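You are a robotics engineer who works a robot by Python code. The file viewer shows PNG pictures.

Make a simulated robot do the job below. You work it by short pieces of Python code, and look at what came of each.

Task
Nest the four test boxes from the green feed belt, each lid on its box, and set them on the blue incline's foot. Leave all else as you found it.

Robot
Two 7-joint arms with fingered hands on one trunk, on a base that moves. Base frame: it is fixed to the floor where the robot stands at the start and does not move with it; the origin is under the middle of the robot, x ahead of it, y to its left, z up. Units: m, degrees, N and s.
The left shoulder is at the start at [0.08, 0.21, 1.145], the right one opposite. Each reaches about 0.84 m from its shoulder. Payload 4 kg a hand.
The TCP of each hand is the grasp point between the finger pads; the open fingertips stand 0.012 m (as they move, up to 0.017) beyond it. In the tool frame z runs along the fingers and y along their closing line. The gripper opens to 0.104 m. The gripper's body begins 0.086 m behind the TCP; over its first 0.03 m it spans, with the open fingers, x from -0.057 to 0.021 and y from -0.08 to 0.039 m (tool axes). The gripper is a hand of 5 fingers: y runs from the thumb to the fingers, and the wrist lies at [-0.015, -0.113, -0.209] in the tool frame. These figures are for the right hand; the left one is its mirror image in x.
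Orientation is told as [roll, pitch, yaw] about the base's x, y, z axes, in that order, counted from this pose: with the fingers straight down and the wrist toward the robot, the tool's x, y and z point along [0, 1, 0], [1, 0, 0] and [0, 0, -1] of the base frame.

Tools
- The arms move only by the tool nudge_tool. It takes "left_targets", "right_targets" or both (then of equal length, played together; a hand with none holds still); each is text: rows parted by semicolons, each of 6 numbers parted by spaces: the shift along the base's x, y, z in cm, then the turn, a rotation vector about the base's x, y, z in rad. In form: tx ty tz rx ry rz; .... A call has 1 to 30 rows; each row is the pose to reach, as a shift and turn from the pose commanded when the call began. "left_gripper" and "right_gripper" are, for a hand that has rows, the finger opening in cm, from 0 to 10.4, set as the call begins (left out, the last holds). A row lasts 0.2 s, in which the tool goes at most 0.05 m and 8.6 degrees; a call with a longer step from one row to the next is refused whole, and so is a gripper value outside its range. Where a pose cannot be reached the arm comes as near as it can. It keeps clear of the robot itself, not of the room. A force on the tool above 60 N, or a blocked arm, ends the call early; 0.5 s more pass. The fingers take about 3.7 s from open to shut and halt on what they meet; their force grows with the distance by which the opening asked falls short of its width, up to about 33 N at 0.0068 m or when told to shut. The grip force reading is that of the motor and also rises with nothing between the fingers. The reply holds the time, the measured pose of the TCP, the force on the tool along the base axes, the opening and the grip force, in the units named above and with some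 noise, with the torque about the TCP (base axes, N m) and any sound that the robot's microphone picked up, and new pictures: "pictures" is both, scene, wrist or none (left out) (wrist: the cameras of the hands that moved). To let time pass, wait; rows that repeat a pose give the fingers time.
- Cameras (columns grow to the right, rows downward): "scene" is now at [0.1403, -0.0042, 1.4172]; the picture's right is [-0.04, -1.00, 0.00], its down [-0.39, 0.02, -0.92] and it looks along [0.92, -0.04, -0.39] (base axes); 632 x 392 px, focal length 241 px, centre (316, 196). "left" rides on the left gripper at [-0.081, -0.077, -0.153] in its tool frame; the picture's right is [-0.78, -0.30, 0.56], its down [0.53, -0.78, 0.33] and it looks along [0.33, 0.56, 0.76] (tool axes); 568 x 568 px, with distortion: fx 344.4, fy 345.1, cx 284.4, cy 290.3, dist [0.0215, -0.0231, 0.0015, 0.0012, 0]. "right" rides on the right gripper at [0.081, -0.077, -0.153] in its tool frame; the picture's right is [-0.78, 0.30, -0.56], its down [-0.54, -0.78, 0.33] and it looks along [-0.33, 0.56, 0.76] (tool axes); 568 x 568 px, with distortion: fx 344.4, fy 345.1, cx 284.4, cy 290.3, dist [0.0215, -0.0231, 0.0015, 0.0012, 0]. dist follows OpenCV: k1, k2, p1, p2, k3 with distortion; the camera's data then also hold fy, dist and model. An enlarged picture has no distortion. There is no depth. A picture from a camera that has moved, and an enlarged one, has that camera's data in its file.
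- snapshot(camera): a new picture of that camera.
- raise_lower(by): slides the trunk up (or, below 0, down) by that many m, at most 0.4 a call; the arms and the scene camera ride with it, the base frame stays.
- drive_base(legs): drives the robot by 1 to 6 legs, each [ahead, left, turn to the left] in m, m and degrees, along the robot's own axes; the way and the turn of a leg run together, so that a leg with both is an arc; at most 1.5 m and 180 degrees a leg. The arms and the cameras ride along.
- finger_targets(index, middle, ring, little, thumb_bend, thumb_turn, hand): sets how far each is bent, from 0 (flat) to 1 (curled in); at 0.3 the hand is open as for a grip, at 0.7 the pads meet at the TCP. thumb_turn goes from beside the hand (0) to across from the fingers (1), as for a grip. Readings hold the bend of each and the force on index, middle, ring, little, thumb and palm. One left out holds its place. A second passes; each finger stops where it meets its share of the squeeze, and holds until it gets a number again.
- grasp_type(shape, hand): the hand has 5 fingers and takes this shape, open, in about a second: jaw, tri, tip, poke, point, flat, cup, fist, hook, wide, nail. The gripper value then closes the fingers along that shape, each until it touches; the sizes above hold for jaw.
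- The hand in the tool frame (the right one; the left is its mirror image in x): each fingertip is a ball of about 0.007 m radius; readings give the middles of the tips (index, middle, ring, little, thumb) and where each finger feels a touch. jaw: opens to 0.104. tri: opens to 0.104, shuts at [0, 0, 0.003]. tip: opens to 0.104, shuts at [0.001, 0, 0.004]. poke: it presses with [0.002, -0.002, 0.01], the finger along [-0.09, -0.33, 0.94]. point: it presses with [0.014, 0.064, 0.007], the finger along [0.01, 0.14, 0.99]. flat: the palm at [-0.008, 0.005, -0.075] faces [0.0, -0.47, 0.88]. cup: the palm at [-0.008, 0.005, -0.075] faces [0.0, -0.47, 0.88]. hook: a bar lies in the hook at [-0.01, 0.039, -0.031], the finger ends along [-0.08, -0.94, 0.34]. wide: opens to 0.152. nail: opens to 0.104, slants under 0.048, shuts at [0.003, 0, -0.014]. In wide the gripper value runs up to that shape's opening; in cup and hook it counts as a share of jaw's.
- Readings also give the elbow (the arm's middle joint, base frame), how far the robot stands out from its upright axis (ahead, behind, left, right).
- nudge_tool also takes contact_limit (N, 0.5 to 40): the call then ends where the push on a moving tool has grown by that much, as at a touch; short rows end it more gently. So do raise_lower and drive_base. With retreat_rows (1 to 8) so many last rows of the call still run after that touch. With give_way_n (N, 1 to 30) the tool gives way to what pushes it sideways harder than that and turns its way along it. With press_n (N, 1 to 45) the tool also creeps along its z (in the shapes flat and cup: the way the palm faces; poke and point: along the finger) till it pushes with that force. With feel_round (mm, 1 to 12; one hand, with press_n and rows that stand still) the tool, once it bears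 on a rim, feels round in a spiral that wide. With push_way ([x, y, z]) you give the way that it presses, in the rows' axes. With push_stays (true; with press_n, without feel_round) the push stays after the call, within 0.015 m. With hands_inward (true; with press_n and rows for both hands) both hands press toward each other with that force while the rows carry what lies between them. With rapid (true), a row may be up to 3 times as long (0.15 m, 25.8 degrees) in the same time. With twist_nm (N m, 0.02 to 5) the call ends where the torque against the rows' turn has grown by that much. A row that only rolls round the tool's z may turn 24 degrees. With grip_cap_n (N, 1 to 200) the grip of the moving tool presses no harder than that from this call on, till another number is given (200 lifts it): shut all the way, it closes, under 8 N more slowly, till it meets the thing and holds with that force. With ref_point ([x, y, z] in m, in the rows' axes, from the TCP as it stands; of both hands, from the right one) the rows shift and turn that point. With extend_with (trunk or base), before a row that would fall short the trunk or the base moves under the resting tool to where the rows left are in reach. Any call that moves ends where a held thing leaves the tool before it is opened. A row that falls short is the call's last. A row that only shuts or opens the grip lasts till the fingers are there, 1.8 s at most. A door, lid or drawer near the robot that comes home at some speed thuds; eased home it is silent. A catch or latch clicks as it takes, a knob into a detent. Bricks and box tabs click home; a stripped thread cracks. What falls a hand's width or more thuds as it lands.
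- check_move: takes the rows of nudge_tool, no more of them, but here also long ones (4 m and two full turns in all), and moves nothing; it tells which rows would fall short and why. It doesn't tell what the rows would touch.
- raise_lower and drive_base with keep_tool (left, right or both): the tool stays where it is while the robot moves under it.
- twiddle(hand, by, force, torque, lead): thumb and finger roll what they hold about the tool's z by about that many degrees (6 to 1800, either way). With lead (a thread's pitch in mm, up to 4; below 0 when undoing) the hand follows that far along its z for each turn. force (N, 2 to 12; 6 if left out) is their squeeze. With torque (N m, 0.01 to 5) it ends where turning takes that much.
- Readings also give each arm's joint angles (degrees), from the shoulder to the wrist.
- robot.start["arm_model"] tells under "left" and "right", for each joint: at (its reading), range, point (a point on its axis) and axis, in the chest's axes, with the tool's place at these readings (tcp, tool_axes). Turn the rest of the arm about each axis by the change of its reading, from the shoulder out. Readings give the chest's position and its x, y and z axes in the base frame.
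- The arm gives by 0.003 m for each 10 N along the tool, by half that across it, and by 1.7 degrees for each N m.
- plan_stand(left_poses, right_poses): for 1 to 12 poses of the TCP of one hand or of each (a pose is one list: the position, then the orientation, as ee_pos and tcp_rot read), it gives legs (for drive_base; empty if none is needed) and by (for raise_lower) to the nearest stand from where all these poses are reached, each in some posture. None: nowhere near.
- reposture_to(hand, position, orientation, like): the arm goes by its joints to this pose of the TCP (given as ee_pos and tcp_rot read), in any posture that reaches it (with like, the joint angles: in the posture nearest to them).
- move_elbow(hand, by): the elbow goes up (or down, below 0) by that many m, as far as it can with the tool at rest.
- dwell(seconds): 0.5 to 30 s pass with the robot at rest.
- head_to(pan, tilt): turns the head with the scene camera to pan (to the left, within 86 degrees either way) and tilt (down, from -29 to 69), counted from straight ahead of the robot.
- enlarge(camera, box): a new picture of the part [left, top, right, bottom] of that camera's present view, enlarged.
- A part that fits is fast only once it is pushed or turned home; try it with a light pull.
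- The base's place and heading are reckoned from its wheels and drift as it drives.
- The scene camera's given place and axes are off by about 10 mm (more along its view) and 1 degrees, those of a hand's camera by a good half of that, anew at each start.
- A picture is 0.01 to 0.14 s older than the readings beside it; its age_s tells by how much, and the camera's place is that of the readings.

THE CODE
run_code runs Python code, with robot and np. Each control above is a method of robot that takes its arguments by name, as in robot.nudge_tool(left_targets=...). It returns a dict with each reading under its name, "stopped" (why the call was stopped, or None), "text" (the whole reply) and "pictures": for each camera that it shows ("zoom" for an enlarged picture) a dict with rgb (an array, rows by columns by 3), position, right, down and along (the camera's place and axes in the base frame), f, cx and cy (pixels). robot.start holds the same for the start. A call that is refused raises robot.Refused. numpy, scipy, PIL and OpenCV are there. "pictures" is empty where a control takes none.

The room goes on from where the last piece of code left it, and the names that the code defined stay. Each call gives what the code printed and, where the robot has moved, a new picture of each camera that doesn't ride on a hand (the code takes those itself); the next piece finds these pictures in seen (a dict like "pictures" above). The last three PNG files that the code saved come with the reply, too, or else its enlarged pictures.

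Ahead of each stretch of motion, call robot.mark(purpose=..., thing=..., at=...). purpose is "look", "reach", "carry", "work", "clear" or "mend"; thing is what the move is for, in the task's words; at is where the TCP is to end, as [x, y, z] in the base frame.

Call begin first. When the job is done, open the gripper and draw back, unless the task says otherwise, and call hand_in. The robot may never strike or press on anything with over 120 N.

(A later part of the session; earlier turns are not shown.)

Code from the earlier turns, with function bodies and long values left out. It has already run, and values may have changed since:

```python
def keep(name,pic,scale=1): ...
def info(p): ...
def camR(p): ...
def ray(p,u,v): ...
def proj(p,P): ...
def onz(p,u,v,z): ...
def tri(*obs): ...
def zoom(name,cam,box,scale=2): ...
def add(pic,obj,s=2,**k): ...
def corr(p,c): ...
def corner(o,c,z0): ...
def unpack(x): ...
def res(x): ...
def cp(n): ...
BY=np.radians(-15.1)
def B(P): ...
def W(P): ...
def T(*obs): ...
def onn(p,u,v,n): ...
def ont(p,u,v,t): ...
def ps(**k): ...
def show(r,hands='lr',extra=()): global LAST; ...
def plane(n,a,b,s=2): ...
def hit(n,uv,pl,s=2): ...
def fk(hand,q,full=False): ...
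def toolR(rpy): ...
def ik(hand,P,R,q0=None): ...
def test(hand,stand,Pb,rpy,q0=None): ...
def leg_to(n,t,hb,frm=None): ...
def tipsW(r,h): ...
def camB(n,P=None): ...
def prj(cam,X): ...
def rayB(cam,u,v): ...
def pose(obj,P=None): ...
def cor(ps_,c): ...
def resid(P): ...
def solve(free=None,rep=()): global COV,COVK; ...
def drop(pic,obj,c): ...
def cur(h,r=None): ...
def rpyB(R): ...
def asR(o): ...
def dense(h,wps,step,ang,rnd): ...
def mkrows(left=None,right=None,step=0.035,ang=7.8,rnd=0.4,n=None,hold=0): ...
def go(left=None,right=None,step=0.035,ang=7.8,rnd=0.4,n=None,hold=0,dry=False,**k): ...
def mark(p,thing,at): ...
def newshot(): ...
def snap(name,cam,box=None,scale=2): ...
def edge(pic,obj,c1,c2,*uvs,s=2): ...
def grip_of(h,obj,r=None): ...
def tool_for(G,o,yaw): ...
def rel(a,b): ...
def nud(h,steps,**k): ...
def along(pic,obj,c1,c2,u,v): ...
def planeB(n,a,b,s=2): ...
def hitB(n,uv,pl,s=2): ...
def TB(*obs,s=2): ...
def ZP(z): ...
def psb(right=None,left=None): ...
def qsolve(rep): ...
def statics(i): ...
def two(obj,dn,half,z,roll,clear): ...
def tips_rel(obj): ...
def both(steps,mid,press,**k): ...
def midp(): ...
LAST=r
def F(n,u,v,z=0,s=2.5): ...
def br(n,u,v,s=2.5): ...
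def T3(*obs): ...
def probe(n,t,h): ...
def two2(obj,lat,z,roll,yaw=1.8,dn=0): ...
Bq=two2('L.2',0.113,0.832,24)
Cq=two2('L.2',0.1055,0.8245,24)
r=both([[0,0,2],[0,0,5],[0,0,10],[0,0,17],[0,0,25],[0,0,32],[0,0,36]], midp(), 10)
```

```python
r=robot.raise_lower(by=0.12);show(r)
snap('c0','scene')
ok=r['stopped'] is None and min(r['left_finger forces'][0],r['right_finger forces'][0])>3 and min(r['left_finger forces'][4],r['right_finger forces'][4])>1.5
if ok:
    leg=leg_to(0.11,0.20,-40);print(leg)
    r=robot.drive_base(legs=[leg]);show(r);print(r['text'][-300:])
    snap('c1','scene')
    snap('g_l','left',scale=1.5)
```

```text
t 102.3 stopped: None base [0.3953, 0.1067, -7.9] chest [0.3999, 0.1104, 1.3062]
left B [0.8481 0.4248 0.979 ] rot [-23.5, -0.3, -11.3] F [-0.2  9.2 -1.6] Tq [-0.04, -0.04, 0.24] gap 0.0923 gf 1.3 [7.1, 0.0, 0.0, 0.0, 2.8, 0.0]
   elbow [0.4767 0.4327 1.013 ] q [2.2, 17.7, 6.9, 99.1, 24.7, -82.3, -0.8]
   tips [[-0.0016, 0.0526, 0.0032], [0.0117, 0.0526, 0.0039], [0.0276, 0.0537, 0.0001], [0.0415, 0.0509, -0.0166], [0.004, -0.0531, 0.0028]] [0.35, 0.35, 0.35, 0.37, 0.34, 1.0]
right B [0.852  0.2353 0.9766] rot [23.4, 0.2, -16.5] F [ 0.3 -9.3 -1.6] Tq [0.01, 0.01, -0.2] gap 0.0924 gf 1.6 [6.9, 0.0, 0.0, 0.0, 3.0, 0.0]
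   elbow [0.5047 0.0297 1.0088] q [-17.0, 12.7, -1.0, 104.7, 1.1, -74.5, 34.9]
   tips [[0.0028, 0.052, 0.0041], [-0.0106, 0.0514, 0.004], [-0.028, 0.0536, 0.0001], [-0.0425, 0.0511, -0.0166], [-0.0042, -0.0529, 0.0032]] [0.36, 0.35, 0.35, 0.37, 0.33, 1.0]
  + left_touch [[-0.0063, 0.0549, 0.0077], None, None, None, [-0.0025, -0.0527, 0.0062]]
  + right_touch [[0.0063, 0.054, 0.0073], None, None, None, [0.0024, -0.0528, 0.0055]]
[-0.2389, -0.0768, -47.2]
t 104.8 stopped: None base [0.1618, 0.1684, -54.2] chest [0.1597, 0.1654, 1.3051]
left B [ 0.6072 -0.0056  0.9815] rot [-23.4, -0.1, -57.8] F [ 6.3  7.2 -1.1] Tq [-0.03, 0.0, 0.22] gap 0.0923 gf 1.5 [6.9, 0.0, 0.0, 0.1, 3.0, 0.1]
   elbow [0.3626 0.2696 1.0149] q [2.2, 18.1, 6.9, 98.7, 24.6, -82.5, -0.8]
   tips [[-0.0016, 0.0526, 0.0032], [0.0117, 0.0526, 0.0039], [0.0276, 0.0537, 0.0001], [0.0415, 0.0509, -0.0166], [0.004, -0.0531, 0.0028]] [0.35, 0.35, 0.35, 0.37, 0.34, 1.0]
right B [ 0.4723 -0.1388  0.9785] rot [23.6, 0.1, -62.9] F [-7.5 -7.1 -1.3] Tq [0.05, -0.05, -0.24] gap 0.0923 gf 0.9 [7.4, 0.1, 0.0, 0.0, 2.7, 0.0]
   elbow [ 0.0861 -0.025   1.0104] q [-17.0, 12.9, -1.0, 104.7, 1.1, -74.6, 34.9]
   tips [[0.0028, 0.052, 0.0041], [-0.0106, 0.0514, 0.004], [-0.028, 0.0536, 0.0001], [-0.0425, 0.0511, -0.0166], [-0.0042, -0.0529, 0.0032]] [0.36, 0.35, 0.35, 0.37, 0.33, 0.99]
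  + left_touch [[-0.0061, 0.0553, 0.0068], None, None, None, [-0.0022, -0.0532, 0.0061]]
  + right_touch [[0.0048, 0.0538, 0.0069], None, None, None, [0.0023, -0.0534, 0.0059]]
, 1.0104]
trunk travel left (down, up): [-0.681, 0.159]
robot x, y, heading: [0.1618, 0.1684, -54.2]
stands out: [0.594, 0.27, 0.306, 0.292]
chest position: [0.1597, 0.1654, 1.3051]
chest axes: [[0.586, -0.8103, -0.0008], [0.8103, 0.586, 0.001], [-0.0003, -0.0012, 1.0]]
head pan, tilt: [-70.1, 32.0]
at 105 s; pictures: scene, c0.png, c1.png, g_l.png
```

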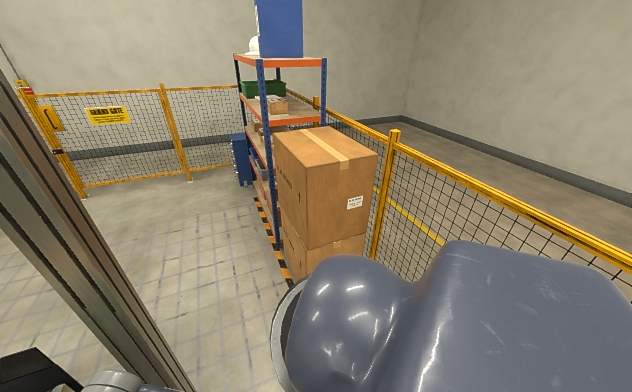

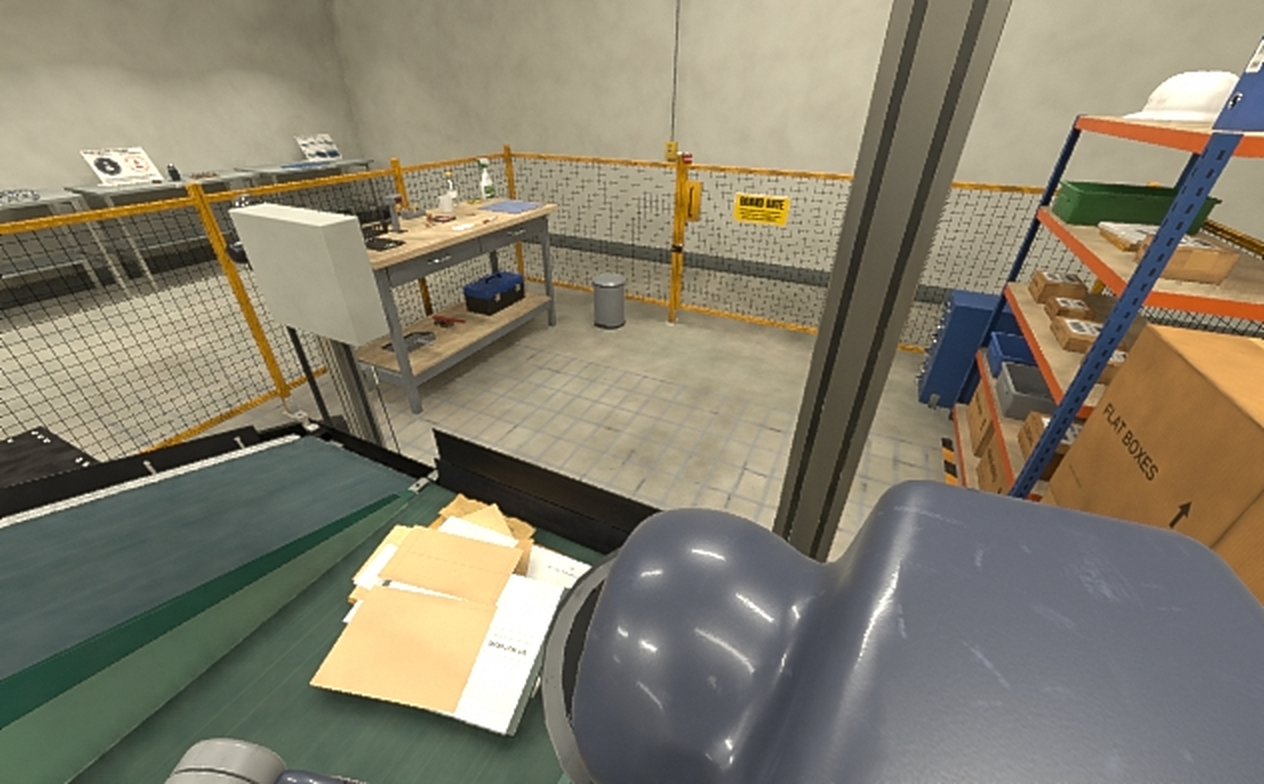

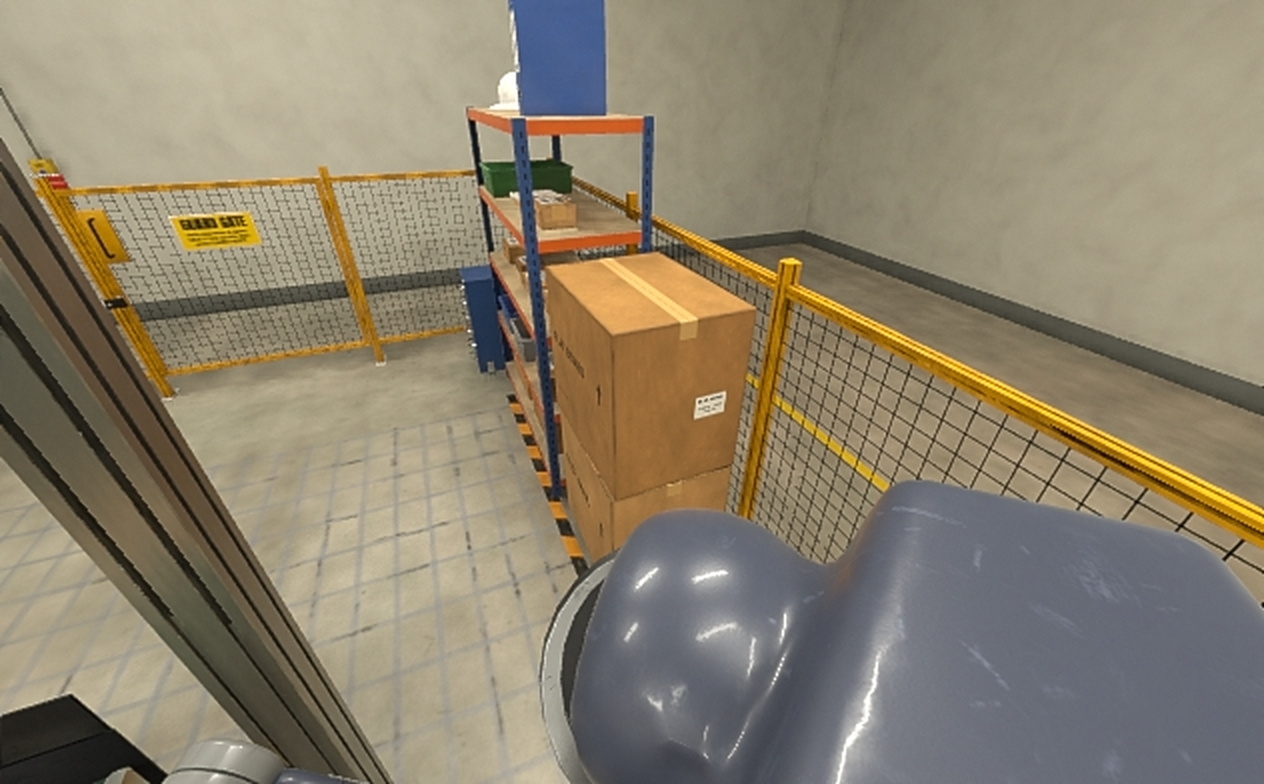

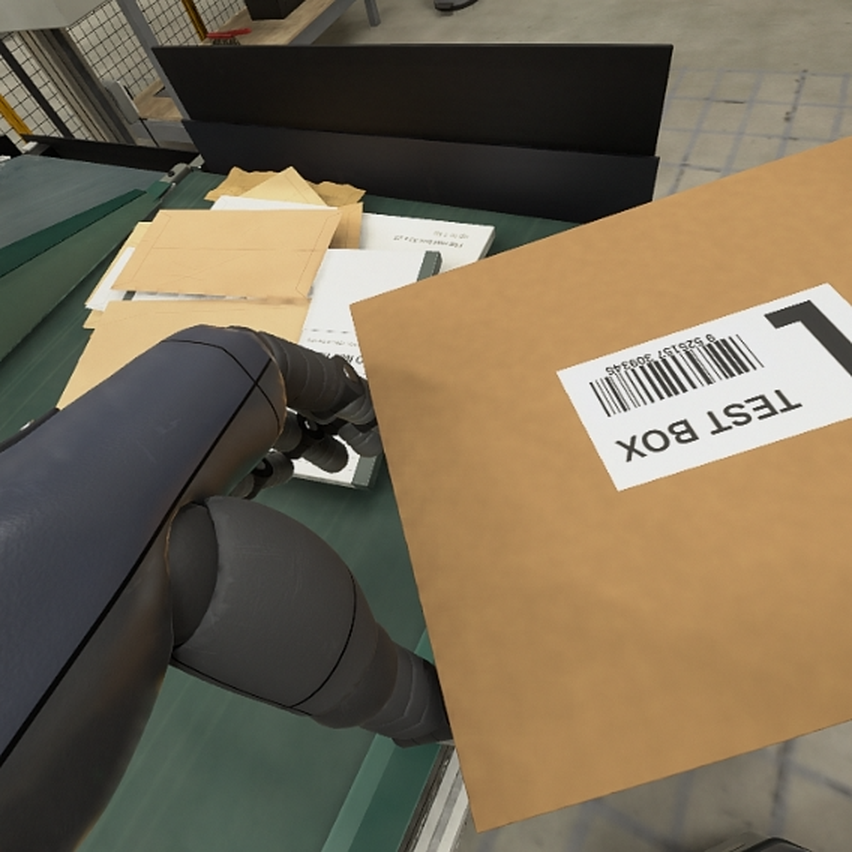

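```python
print(TB(('c0',1147,325),('c1',546,266)))
print(TB(('c0',1218,134),('c1',519,119)))
print(TB(('c0',1078,116),('c1',468,107)))
for z in(1.05,1.1,1.15):
    print(z,[hitB('c1',p,ZP(z)).round(3).tolist() for p in[(546,266),(612,334),(756,308),(658,253)]])
print('floor');
for p in[(555,500),(547,500),(575,568),(508,397),(380,363),(170,395)]: print(p,F('c1',*p,s=2))
print('post bearings')
for p in[(0,140),(195,460),(390,782),(0,458),(150,610),(280,750)]: print(p,br('c1',*p,2))
for p in[(893,0),(775,530),(1013,0),(828,560)]: print(p,br('c0',*p,2))
print('fence');
for z in(1.15,1.2,1.25): print(z,[hitB('c1',p,ZP(z)).round(3).tolist() for p in[(656,218),(775,272),(1000,387),(1262,510)]])
print(B(np.r_[LAST['robot x, y, heading'][:2],0]),LAST['robot x, y, heading'][2]+15.1)
```

```text
(array([-0.107 , -1.205 ,  1.1601]), [0.0035, 0.0035])
(array([-0.0919, -1.3245,  1.5048]), [0.0001, 0.0001])
(array([-0.0112, -2.0182,  1.5127]), [0.0008, 0.0008])
1.05 [[-0.166, -1.569, 1.05], [-0.218, -0.97, 1.05], [-0.652, -1.003, 1.05], [-0.595, -1.593, 1.05]]
1.1 [[-0.14, -1.409, 1.1], [-0.186, -0.868, 1.1], [-0.579, -0.897, 1.1], [-0.527, -1.431, 1.1]]
1.15 [[-0.114, -1.249, 1.15], [-0.155, -0.766, 1.15], [-0.506, -0.792, 1.15], [-0.459, -1.268, 1.15]]
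floor
(555, 500) [-0.105 -1.525  0.   ]
(547, 500) [-0.071 -1.536  0.   ]
(575, 568) [-0.103 -1.139  0.   ]
(508, 397) [-0.015 -2.467  0.   ]
(380, 363) [ 0.745 -3.178  0.   ]
(170, 395) [ 1.898 -3.149  0.   ]
post bearings
(0, 140) (array([0.105, 0.083, 1.566]), np.float64(-60.1), np.float64(-3.1))
(195, 460) (array([0.105, 0.083, 1.566]), np.float64(-60.1), np.float64(-28.8))
(390, 782) (array([0.105, 0.083, 1.566]), np.float64(-59.8), np.float64(-62.0))
(0, 458) (array([0.105, 0.083, 1.566]), np.float64(-50.2), np.float64(-23.3))
(150, 610) (array([0.105, 0.083, 1.566]), np.float64(-50.9), np.float64(-38.2))
(280, 750) (array([0.105, 0.083, 1.566]), np.float64(-51.6), np.float64(-53.7))
(893, 0) (array([0.439, 0.123, 1.566]), np.float64(-86.0), np.float64(6.8))
(775, 530) (array([0.439, 0.123, 1.566]), np.float64(-86.6), np.float64(-45.4))
(1013, 0) (array([0.439, 0.123, 1.566]), np.float64(-94.8), np.float64(6.3))
(828, 560) (array([0.439, 0.123, 1.566]), np.float64(-95.0), np.float64(-46.4))
fence
1.15 [[-0.63, -1.711, 1.15], [-0.694, -1.0, 1.15], [-0.707, -0.36, 1.15], [-0.737, -0.054, 1.15]]
1.2 [[-0.542, -1.496, 1.2], [-0.598, -0.87, 1.2], [-0.609, -0.307, 1.2], [-0.636, -0.038, 1.2]]
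1.25 [[-0.454, -1.28, 1.25], [-0.502, -0.74, 1.25], [-0.512, -0.253, 1.25], [-0.535, -0.021, 1.25]]
[0.1123 0.2047 0.    ] -39.1
at 105 s; pictures: none, as the robot has not moved
```

```python
print(robot.start['stands out'])
snap('c1r','right')
snap('c1z','scene',box=[0,60,330,392])
```

```text
[0.608, 0.27, 0.364, 0.277]
at 105 s; pictures: c1r.png, c1z.png
```

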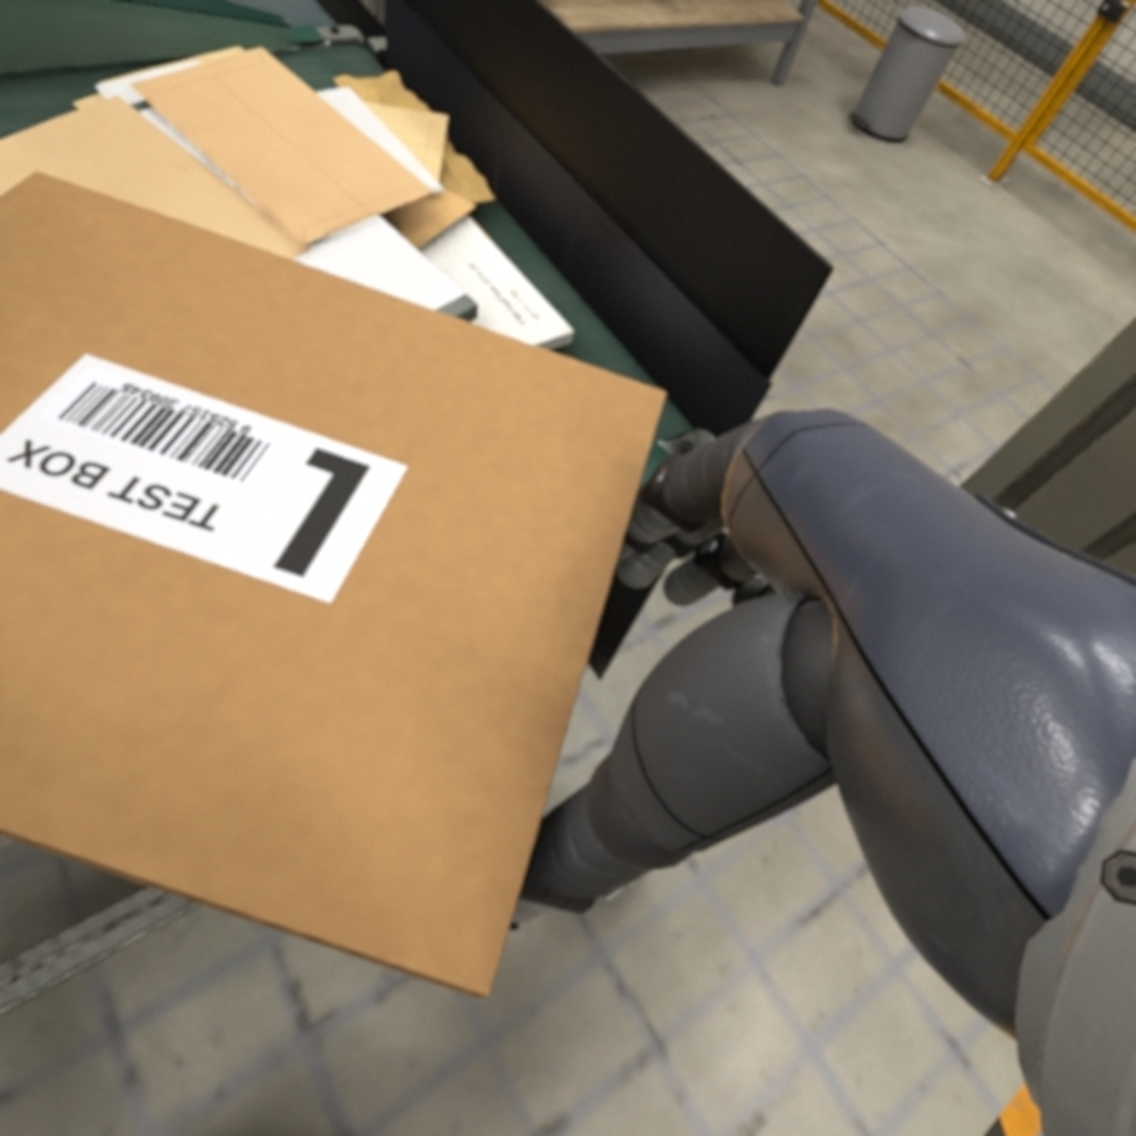

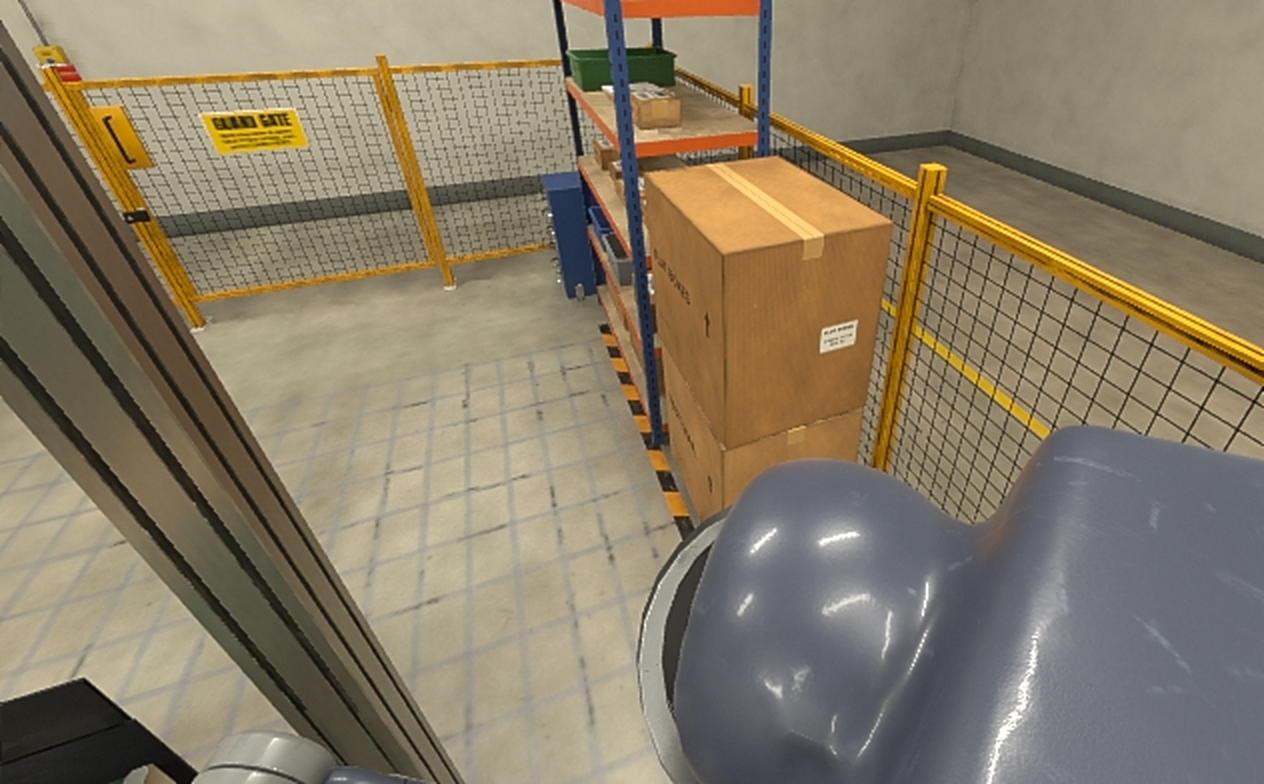

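```python
def xing(a,b):
    (p,u,_),(q,v,_)=a,b
    d1=np.array([np.cos(np.radians(u)),np.sin(np.radians(u))]);d2=np.array([np.cos(np.radians(v)),np.sin(np.radians(v))])
    s=np.linalg.solve(np.c_[d1,-d2],q[:2]-p[:2]);return p[:2]+s[0]*d1
for p in[(1135,320),(961,487)]: print(br('c1r',*p,2))
for p in[(0,398),(150,570),(290,730),(0,22),(205,350),(463,782)]: print(br('c1z',*p,2))
print('post nmax,tmax',xing(br('c1r',1050,402,2),br('c1z',150,570,2)))
print('panel corner',TB(('c1r',832,267),('c1z',83,679)))
print('gate post foot',F('c1r',993,181,s=2),F('c1z',200,327,s=2),F('c0',673,322,s=2))
print('panel far corner',hitB('c0',(434,430),ZP(0.933)),hitB('g_l',(152/1.5*2,47/1.5*2),ZP(0.933)),hitB('g_l',(673/1.5*2,44/1.5*2),ZP(0.933)))
# carton heights: top and joint at the near edge
a=br('c1z',724,254,2);b=br('c1z',726,449,2);print(a,b)
ta,tb=np.tan(np.radians(-a[2])),np.tan(np.radians(-b[2]));H=a[0][2]
# top z=H-d*ta = 2*(H-d*tb) if both cartons are equal
d=H/(2*tb-ta);print(d,H-d*ta,a[0][:2]+d*np.array([np.cos(np.radians(a[1])),np.sin(np.radians(a[1]))]))
```

```text
(array([ 0.421, -0.073,  1.151]), np.float64(-77.3), np.float64(-21.1))
(array([ 0.421, -0.073,  1.151]), np.float64(-77.3), np.float64(-34.7))
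(array([0.105, 0.083, 1.566]), np.float64(-50.2), np.float64(-23.2))
(array([0.105, 0.083, 1.566]), np.float64(-50.1), np.float64(-36.8))
(array([0.105, 0.083, 1.566]), np.float64(-49.9), np.float64(-51.1))
(array([0.105, 0.083, 1.566]), np.float64(-60.2), np.float64(-3.0))
(array([0.105, 0.083, 1.566]), np.float64(-60.4), np.float64(-24.8))
(array([0.105, 0.083, 1.566]), np.float64(-60.0), np.float64(-62.1))
post nmax,tmax [ 0.4895 -0.3768]
panel corner (array([ 0.6475, -0.4323,  0.9341]), [0.0015, 0.0015])
gate post foot [ 1.883 -3.127  0.   ] [ 1.892 -3.124 -0.   ] [ 1.753 -3.218  0.   ]
panel far corner [ 1.2076 -0.4432  0.933 ] [ 1.2364 -0.4041  0.933 ] [ 0.6481 -0.4384  0.933 ]
(array([0.105, 0.083, 1.566]), np.float64(-107.2), np.float64(-25.3)) (array([0.105, 0.083, 1.566]), np.float64(-107.0), np.float64(-44.6))
1.0442993284635798 1.0723619689194002 [-0.2038 -0.9146]
at 105 s; pictures: none, as the robot has not moved
```

```python
r=robot.head_to(pan=8,tilt=48);show(r,'')
leg=leg_to(0.03,0.215,-88);print(leg)
r=robot.drive_base(legs=[leg]);show(r);print(r['text'][-200:])
snap('c2','scene');snap('c2l','left',scale=1.5);snap('c2r','right',scale=1.5)
print(B(np.r_[LAST['robot x, y, heading'][:2],0]),LAST['robot x, y, heading'][2]+15.1)
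```

```text
t 106.7 stopped: None base [0.1618, 0.1684, -54.2] chest [0.1621, 0.1654, 1.306]
  + left_touch [[-0.006, 0.055, 0.0068], None, None, None, [-0.0015, -0.0532, 0.0066]]
  + right_touch [[0.0053, 0.0541, 0.0079], None, None, None, [0.0025, -0.052, 0.0057]]
[-0.0473, -0.0713, -48.9]
t 109.7 stopped: None base [0.0803, 0.201, -101.1] chest [0.0817, 0.1965, 1.3058]
left B [ 0.2106 -0.2933  0.9824] rot [-23.4, -0.1, -105.0] F [10.7 -0.8 -0.6] Tq [-0.02, 0.01, 0.2] gap 0.0923 gf 1.4 [7.1, 0.0, 0.0, 0.0, 2.9, 0.1]
   elbow [0.2478 0.072  1.0161] q [2.2, 17.9, 6.9, 99.0, 24.7, -82.6, -0.8]
   tips [[-0.0016, 0.0526, 0.0032], [0.0117, 0.0526, 0.0039], [0.0276, 0.0537, 0.0001], [0.0415, 0.0509, -0.0166], [0.004, -0.0531, 0.0028]] [0.35, 0.35, 0.35, 0.37, 0.34, 1.0]
right B [ 0.0219 -0.2855  0.9793] rot [23.4, 0.1, -110.3] F [-9.7 -0.4 -1.6] Tq [0.01, -0.05, -0.22] gap 0.0923 gf 1.1 [7.4, 0.0, 0.0, 0.1, 2.8, 0.1]
   elbow [-0.1614  0.0759  1.009 ] q [-17.0, 12.8, -1.0, 104.9, 1.0, -74.7, 35.0]
   tips [[0.0028, 0.052, 0.0041], [-0.0106, 0.0514, 0.004], [-0.028, 0.0536, 0.0001], [-0.0425, 0.0511, -0.0166], [-0.0042, -0.0529, 0.0032]] [0.36, 0.35, 0.35, 0.37, 0.33, 0.99]
  + left_touch [[-0.006, 0.0557, 0.0072], None, None, None, [-0.0019, -0.0526, 0.0056]]
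  + right_touch [[0.0054, 0.0541, 0.0077], None, None, None, [0.0014, -0.0533, 0.0056]]

stands out: [0.594, 0.27, 0.307, 0.291]
chest position: [0.0817, 0.1965, 1.3058]
chest axes: [[-0.1974, -0.9803, -0.0022], [0.9803, -0.1974, 0.0], [-0.0005, -0.0022, 1.0]]
head pan, tilt: [8.0, 47.9]
[0.0252 0.215  0.    ] -86.0
at 110 s; pictures: scene, c2.png, c2l.png, c2r.png
```

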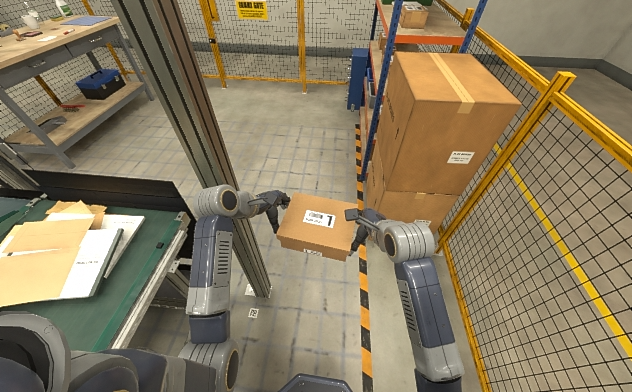

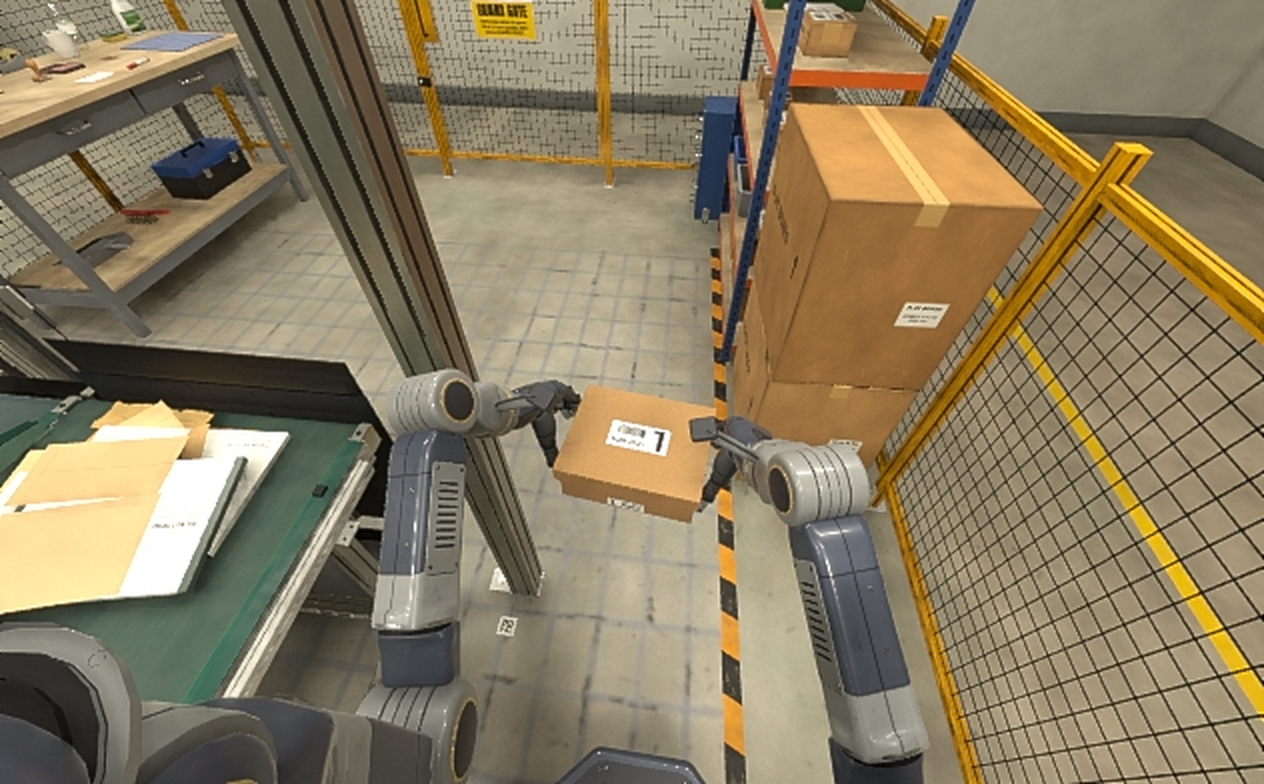

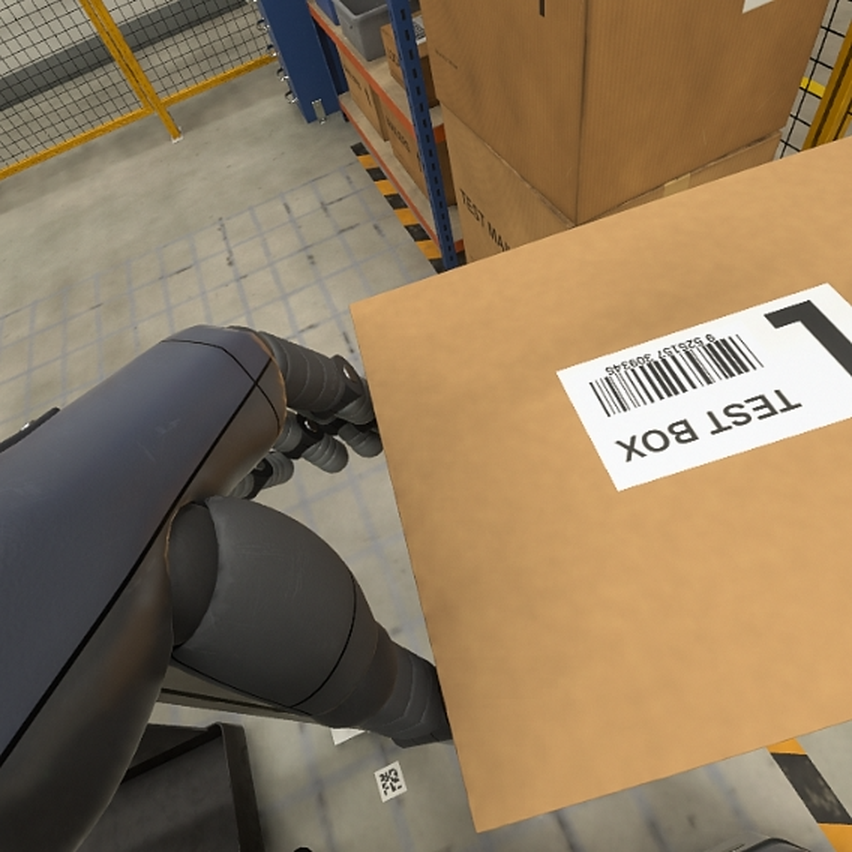

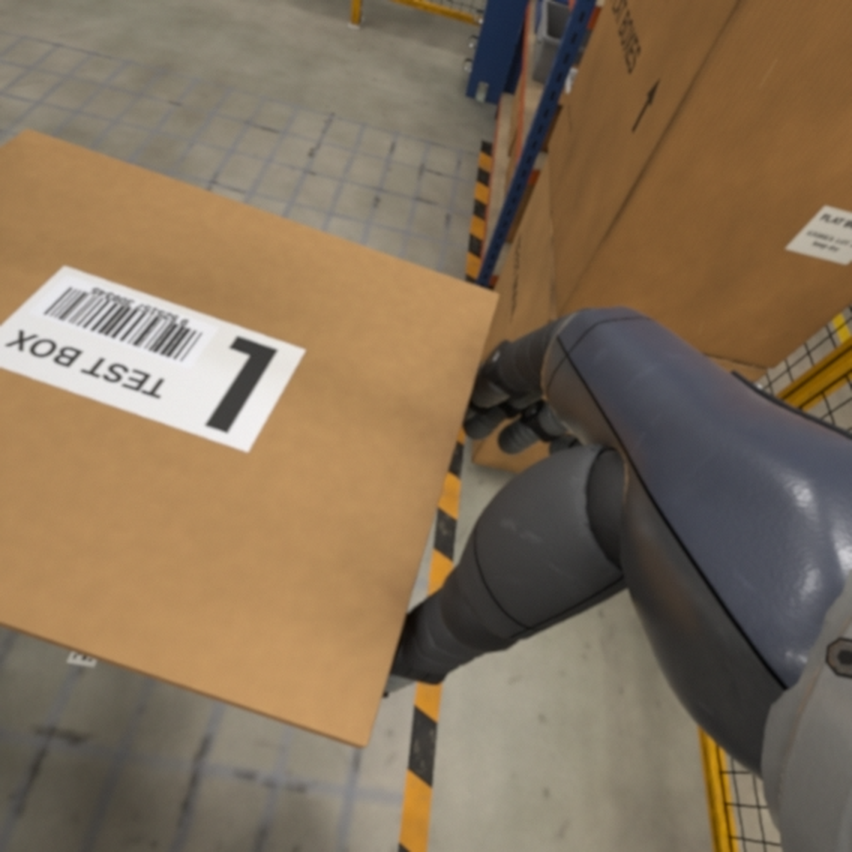

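```python
k=2/1.5
print('post foot',[F('c2',*p,s=2).round(3).tolist() for p in[(511,593),(537,597),(543,573),(490,591),(540,596),(545,574)]])
print('post edges',br('c2',355,0,2),br('c2',470,350,2),br('c2',541,570,2),br('c2',222,0,2),br('c2',404,373,2))
print('carton foot',F('c2r',470*k,462*k,s=2),F('c2r',515*k,474*k,s=2),'joint',TB(('c2',772,381),('c2l',579*k,225*k)))
print('rack foot',F('c2',728,360,s=2),F('c2r',483*k,285*k,s=2))
print('gate foot',F('c2',448,176,s=2),F('c2',609,186,s=2),F('c2l',177*k,138*k,s=2))
print('panel corners',hitB('c2',(345,361),ZP(0.933)),hitB('c2',(44,338),ZP(0.933)))
print('bench legs',F('c2',147,334,s=2),F('c2',303,201,s=2))
print('belt corner',hitB('c2',(372,425),ZP(0.80)),'bracket',hitB('c2',(383,522),ZP(0.70)))
for h in('left','right'):
    P,R=cur(h);print(h,'wrist',P+R@np.array([0.015 if h=='left' else -0.015,-0.113,-0.209]))
```

```text
post foot [[0.52, -0.366, 0.0], [0.437, -0.371, 0.0], [0.443, -0.446, 0.0], [0.587, -0.359, 0.0], [0.429, -0.376, 0.0], [0.436, -0.445, 0.0]]
post edges (array([0.053, 0.091, 1.539]), np.float64(-54.3), np.float64(-8.2)) (array([0.053, 0.091, 1.539]), np.float64(-54.3), np.float64(-40.4)) (array([0.053, 0.091, 1.539]), np.float64(-53.8), np.float64(-66.3)) (array([0.053, 0.091, 1.539]), np.float64(-44.9), np.float64(-7.6)) (array([0.053, 0.091, 1.539]), np.float64(-44.7), np.float64(-40.5))
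carton foot [-0.145 -0.921  0.   ] [-0.269 -0.926  0.   ] joint (array([-0.1525, -0.8906,  0.5644]), [0.0005, 0.0005])
rack foot [-0.073 -1.554  0.   ] [-0.064 -1.605  0.   ]
gate foot [ 2.024 -3.045  0.   ] [ 0.861 -3.137  0.   ] [ 0.864 -3.161  0.   ]
panel corners [ 0.6743 -0.4133  0.933 ] [ 1.255 -0.354  0.933]
bench legs [ 2.659 -1.163  0.   ] [ 2.79  -2.495  0.   ]
belt corner [ 0.656  -0.3756  0.8   ] bracket [ 0.5903 -0.2335  0.7   ]
left wrist [ 0.3071 -0.1798  1.1681]
right wrist [-0.0642 -0.1646  1.1654]
at 110 s; pictures: none, as the robot has not moved
```

```python
def poseB():
    x,y,h=LAST['robot x, y, heading'];p=B([x,y,0]);return (p[0],p[1],h-np.degrees(BY))
def R2(h): a=np.radians(h);return np.array([[np.cos(a),-np.sin(a)],[np.sin(a),np.cos(a)]])
def legB(a,b):
    dh=b[2]-a[2];d=R2(-(a[2]+dh/2))@(np.array(b[:2])-a[:2])/np.sinc(np.radians(dh)/2/np.pi)
    return [round(float(d[0]),4),round(float(d[1]),4),round(float(dh),2)]
def roll_out(a,legs,N=60):
    p=np.array(a[:2],float);h=a[2];out=[]
    for l in legs:
        for i in range(N):
            p=p+R2(h+l[2]/N/2)@np.array(l[:2])/N;h+=l[2]/N;out.append((p[0],p[1],h))
    return out
def dseg(p,a,b):
    a=np.array(a);b=np.array(b);s=np.clip((p-a)@(b-a)/((b-a)@(b-a)),0,1);return np.linalg.norm(p-a-s*(b-a))
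def dpoly(p,poly): return min(dseg(p,poly[i-1],poly[i]) for i in range(len(poly)))
BODY={'base':(0,0,0.27,0),'shL':(0.08,0.21,0.085,1.15),'shR':(0.08,-0.21,0.085,1.15),'elL':(0.15,0.212,0.07,0.94),'elR':(0.125,-0.2,0.08,0.94),'faL':(0.28,0.233,0.055,1.03),'faR':(0.25,-0.13,0.055,1.03),'wrL':(0.41,0.254,0.06,1.1),'wrR':(0.37,-0.063,0.06,1.1),'hL':(0.55,0.19,0.06,0.96),'hR':(0.54,-0.07,0.06,0.96)}
def clear(path,OBS):
    for nm,(poly,top) in OBS.items():
        res=[]
        for b,(x,y,rad,zlo) in BODY.items():
            if zlo>top+0.03: continue
            res.append((round(min(dpoly(np.array(q[:2])+R2(q[2])@[x,y],poly) for q in path)-rad,3),b))
        print(nm,[(float(a),b) for a,b in sorted(res)[:4]])
OBS={'post':([(0.52,-0.366),(0.432,-0.371),(0.438,-0.45),(0.523,-0.445)],2),'carton':([(-0.15,-0.89),(-0.09,-1.45),(-0.5,-1.5),(-0.56,-0.92)],1.12),'panel':([(0.64,-0.44),(1.255,-0.36)],0.933),'conv':([(0.57,0.3),(0.59,-0.25),(0.64,-0.44)],0.82)}
P0=poseB();P1=(0.062,-0.40,-84);P2=(0.53,-0.84,5)
legs=[legB(P0,P1),legB(P1,P2)];print(P0,legs);clear(roll_out(P0,legs),OBS)
```

```text
(np.float64(0.025166046022429448), np.float64(0.21497851085072892), np.float64(-86.0)) [[0.6159, -0.0169, 2.0], [0.7103, -0.0464, 89.0]]
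post [(0.05, 'wrL'), (0.061, 'shL'), (0.077, 'faL'), (0.082, 'base')]
carton [(0.087, 'shR'), (0.097, 'elR'), (0.113, 'base'), (0.132, 'hR')]
panel [(0.107, 'elL'), (0.145, 'base'), (0.156, 'hL'), (0.415, 'hR')]
conv [(0.145, 'base')]
at 110 s; pictures: none, as the robot has not moved
```

```python
for P1,P2 in[((0.05,-0.40,-89),(0.53,-0.85,5)),((0.045,-0.38,-90),(0.55,-0.86,5)),((0.04,-0.36,-90),(0.57,-0.87,5))]:
    legs=[legB(P0,P1),legB(P1,P2)];print(legs);clear(roll_out(P0,legs),OBS)
```

```text
[[0.6155, -0.002, -3.0], [0.7378, -0.0148, 94.0]]
post [(0.06, 'wrL'), (0.086, 'shL'), (0.09, 'faL'), (0.099, 'elL')]
carton [(0.065, 'shR'), (0.073, 'hR'), (0.074, 'elR'), (0.093, 'base')]
panel [(0.117, 'elL'), (0.154, 'base'), (0.166, 'hL'), (0.425, 'hR')]
conv [(0.154, 'base')]
[[0.5954, -0.0009, -4.0], [0.7833, -0.0143, 95.0]]
post [(0.063, 'wrL'), (0.087, 'shL'), (0.094, 'faL'), (0.102, 'base')]
carton [(0.061, 'hR'), (0.064, 'shR'), (0.072, 'elR'), (0.092, 'base')]
panel [(0.129, 'elL'), (0.16, 'base'), (0.178, 'hL'), (0.438, 'hR')]
conv [(0.16, 'base')]
[[0.5753, -0.0052, -4.0], [0.8268, -0.0202, 95.0]]
post [(0.065, 'wrL'), (0.084, 'shL'), (0.097, 'faL'), (0.102, 'base')]
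carton [(0.058, 'hR'), (0.065, 'shR'), (0.074, 'elR'), (0.093, 'base')]
panel [(0.142, 'elL'), (0.166, 'base'), (0.191, 'hL'), (0.45, 'hR')]
conv [(0.166, 'base')]
at 110 s; pictures: none, as the robot has not moved
```

```python
P1,P2=(0.05,-0.39,-89),(0.55,-0.85,5)
legs=[legB(P0,P1),legB(P1,P2)];print(legs)
r=robot.drive_base(legs=legs);show(r);print(r['text'][-200:]);print(poseB())
snap('c3','scene');snap('c3l','left');snap('c3r','right')
```

```text
[[0.6056, -0.0016, -3.0], [0.762, -0.0082, 94.0]]
t 118.4 stopped: None base [0.3166, -0.975, -14.2] chest [0.3224, -0.9724, 1.3059]
left B [ 1.0756 -0.6947  0.9801] rot [-23.5, 0.1, -17.8] F [ 1.8  8.9 -2.1] Tq [-0.04, 0.0, 0.18] gap 0.0923 gf 1.1 [6.9, 0.0, 0.0, 0.0, 2.8, 0.0]
   elbow [ 0.71   -0.6423  1.0152] q [2.2, 17.9, 6.9, 99.0, 24.7, -82.6, -0.8]
   tips [[-0.0016, 0.0526, 0.0032], [0.0117, 0.0526, 0.0039], [0.0276, 0.0537, 0.0001], [0.0415, 0.0509, -0.0166], [0.004, -0.0531, 0.0028]] [0.35, 0.35, 0.35, 0.37, 0.34, 1.0]
right B [ 1.0592 -0.8851  0.978 ] rot [23.6, 0.2, -23.0] F [ 0.1 -9.8 -1.7] Tq [0.04, 0.02, -0.24] gap 0.0923 gf 0.6 [7.3, 0.1, 0.1, 0.0, 2.6, 0.0]
   elbow [ 0.6901 -1.049   1.0063] q [-17.0, 12.7, -1.0, 104.9, 1.0, -74.7, 35.0]
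   tips [[0.0028, 0.052, 0.0041], [-0.0106, 0.0514, 0.004], [-0.028, 0.0536, 0.0001], [-0.0425, 0.0511, -0.0166], [-0.0042, -0.0529, 0.0032]] [0.36, 0.35, 0.35, 0.37, 0.33, 0.99]
  + left_touch [[-0.0061, 0.0549, 0.0076], None, None, None, [-0.0019, -0.053, 0.006]]
  + right_touch [[0.0055, 0.0536, 0.0069], None, None, None, [0.002, -0.0532, 0.0064]]
  + cut short leg 2
5, 0.27, 0.308, 0.29]
chest position: [0.3224, -0.9724, 1.3059]
chest axes: [[0.9694, -0.2455, -0.0029], [0.2455, 0.9694, -0.0004], [0.0029, -0.0003, 1.0]]
head pan, tilt: [8.0, 47.9]
cut short: leg 2
(np.float64(0.5596605308629448), np.float64(-0.858860087670982), np.float64(0.9000000000000004))
at 118 s; pictures: scene, c3.png, c3l.png, c3r.png
```

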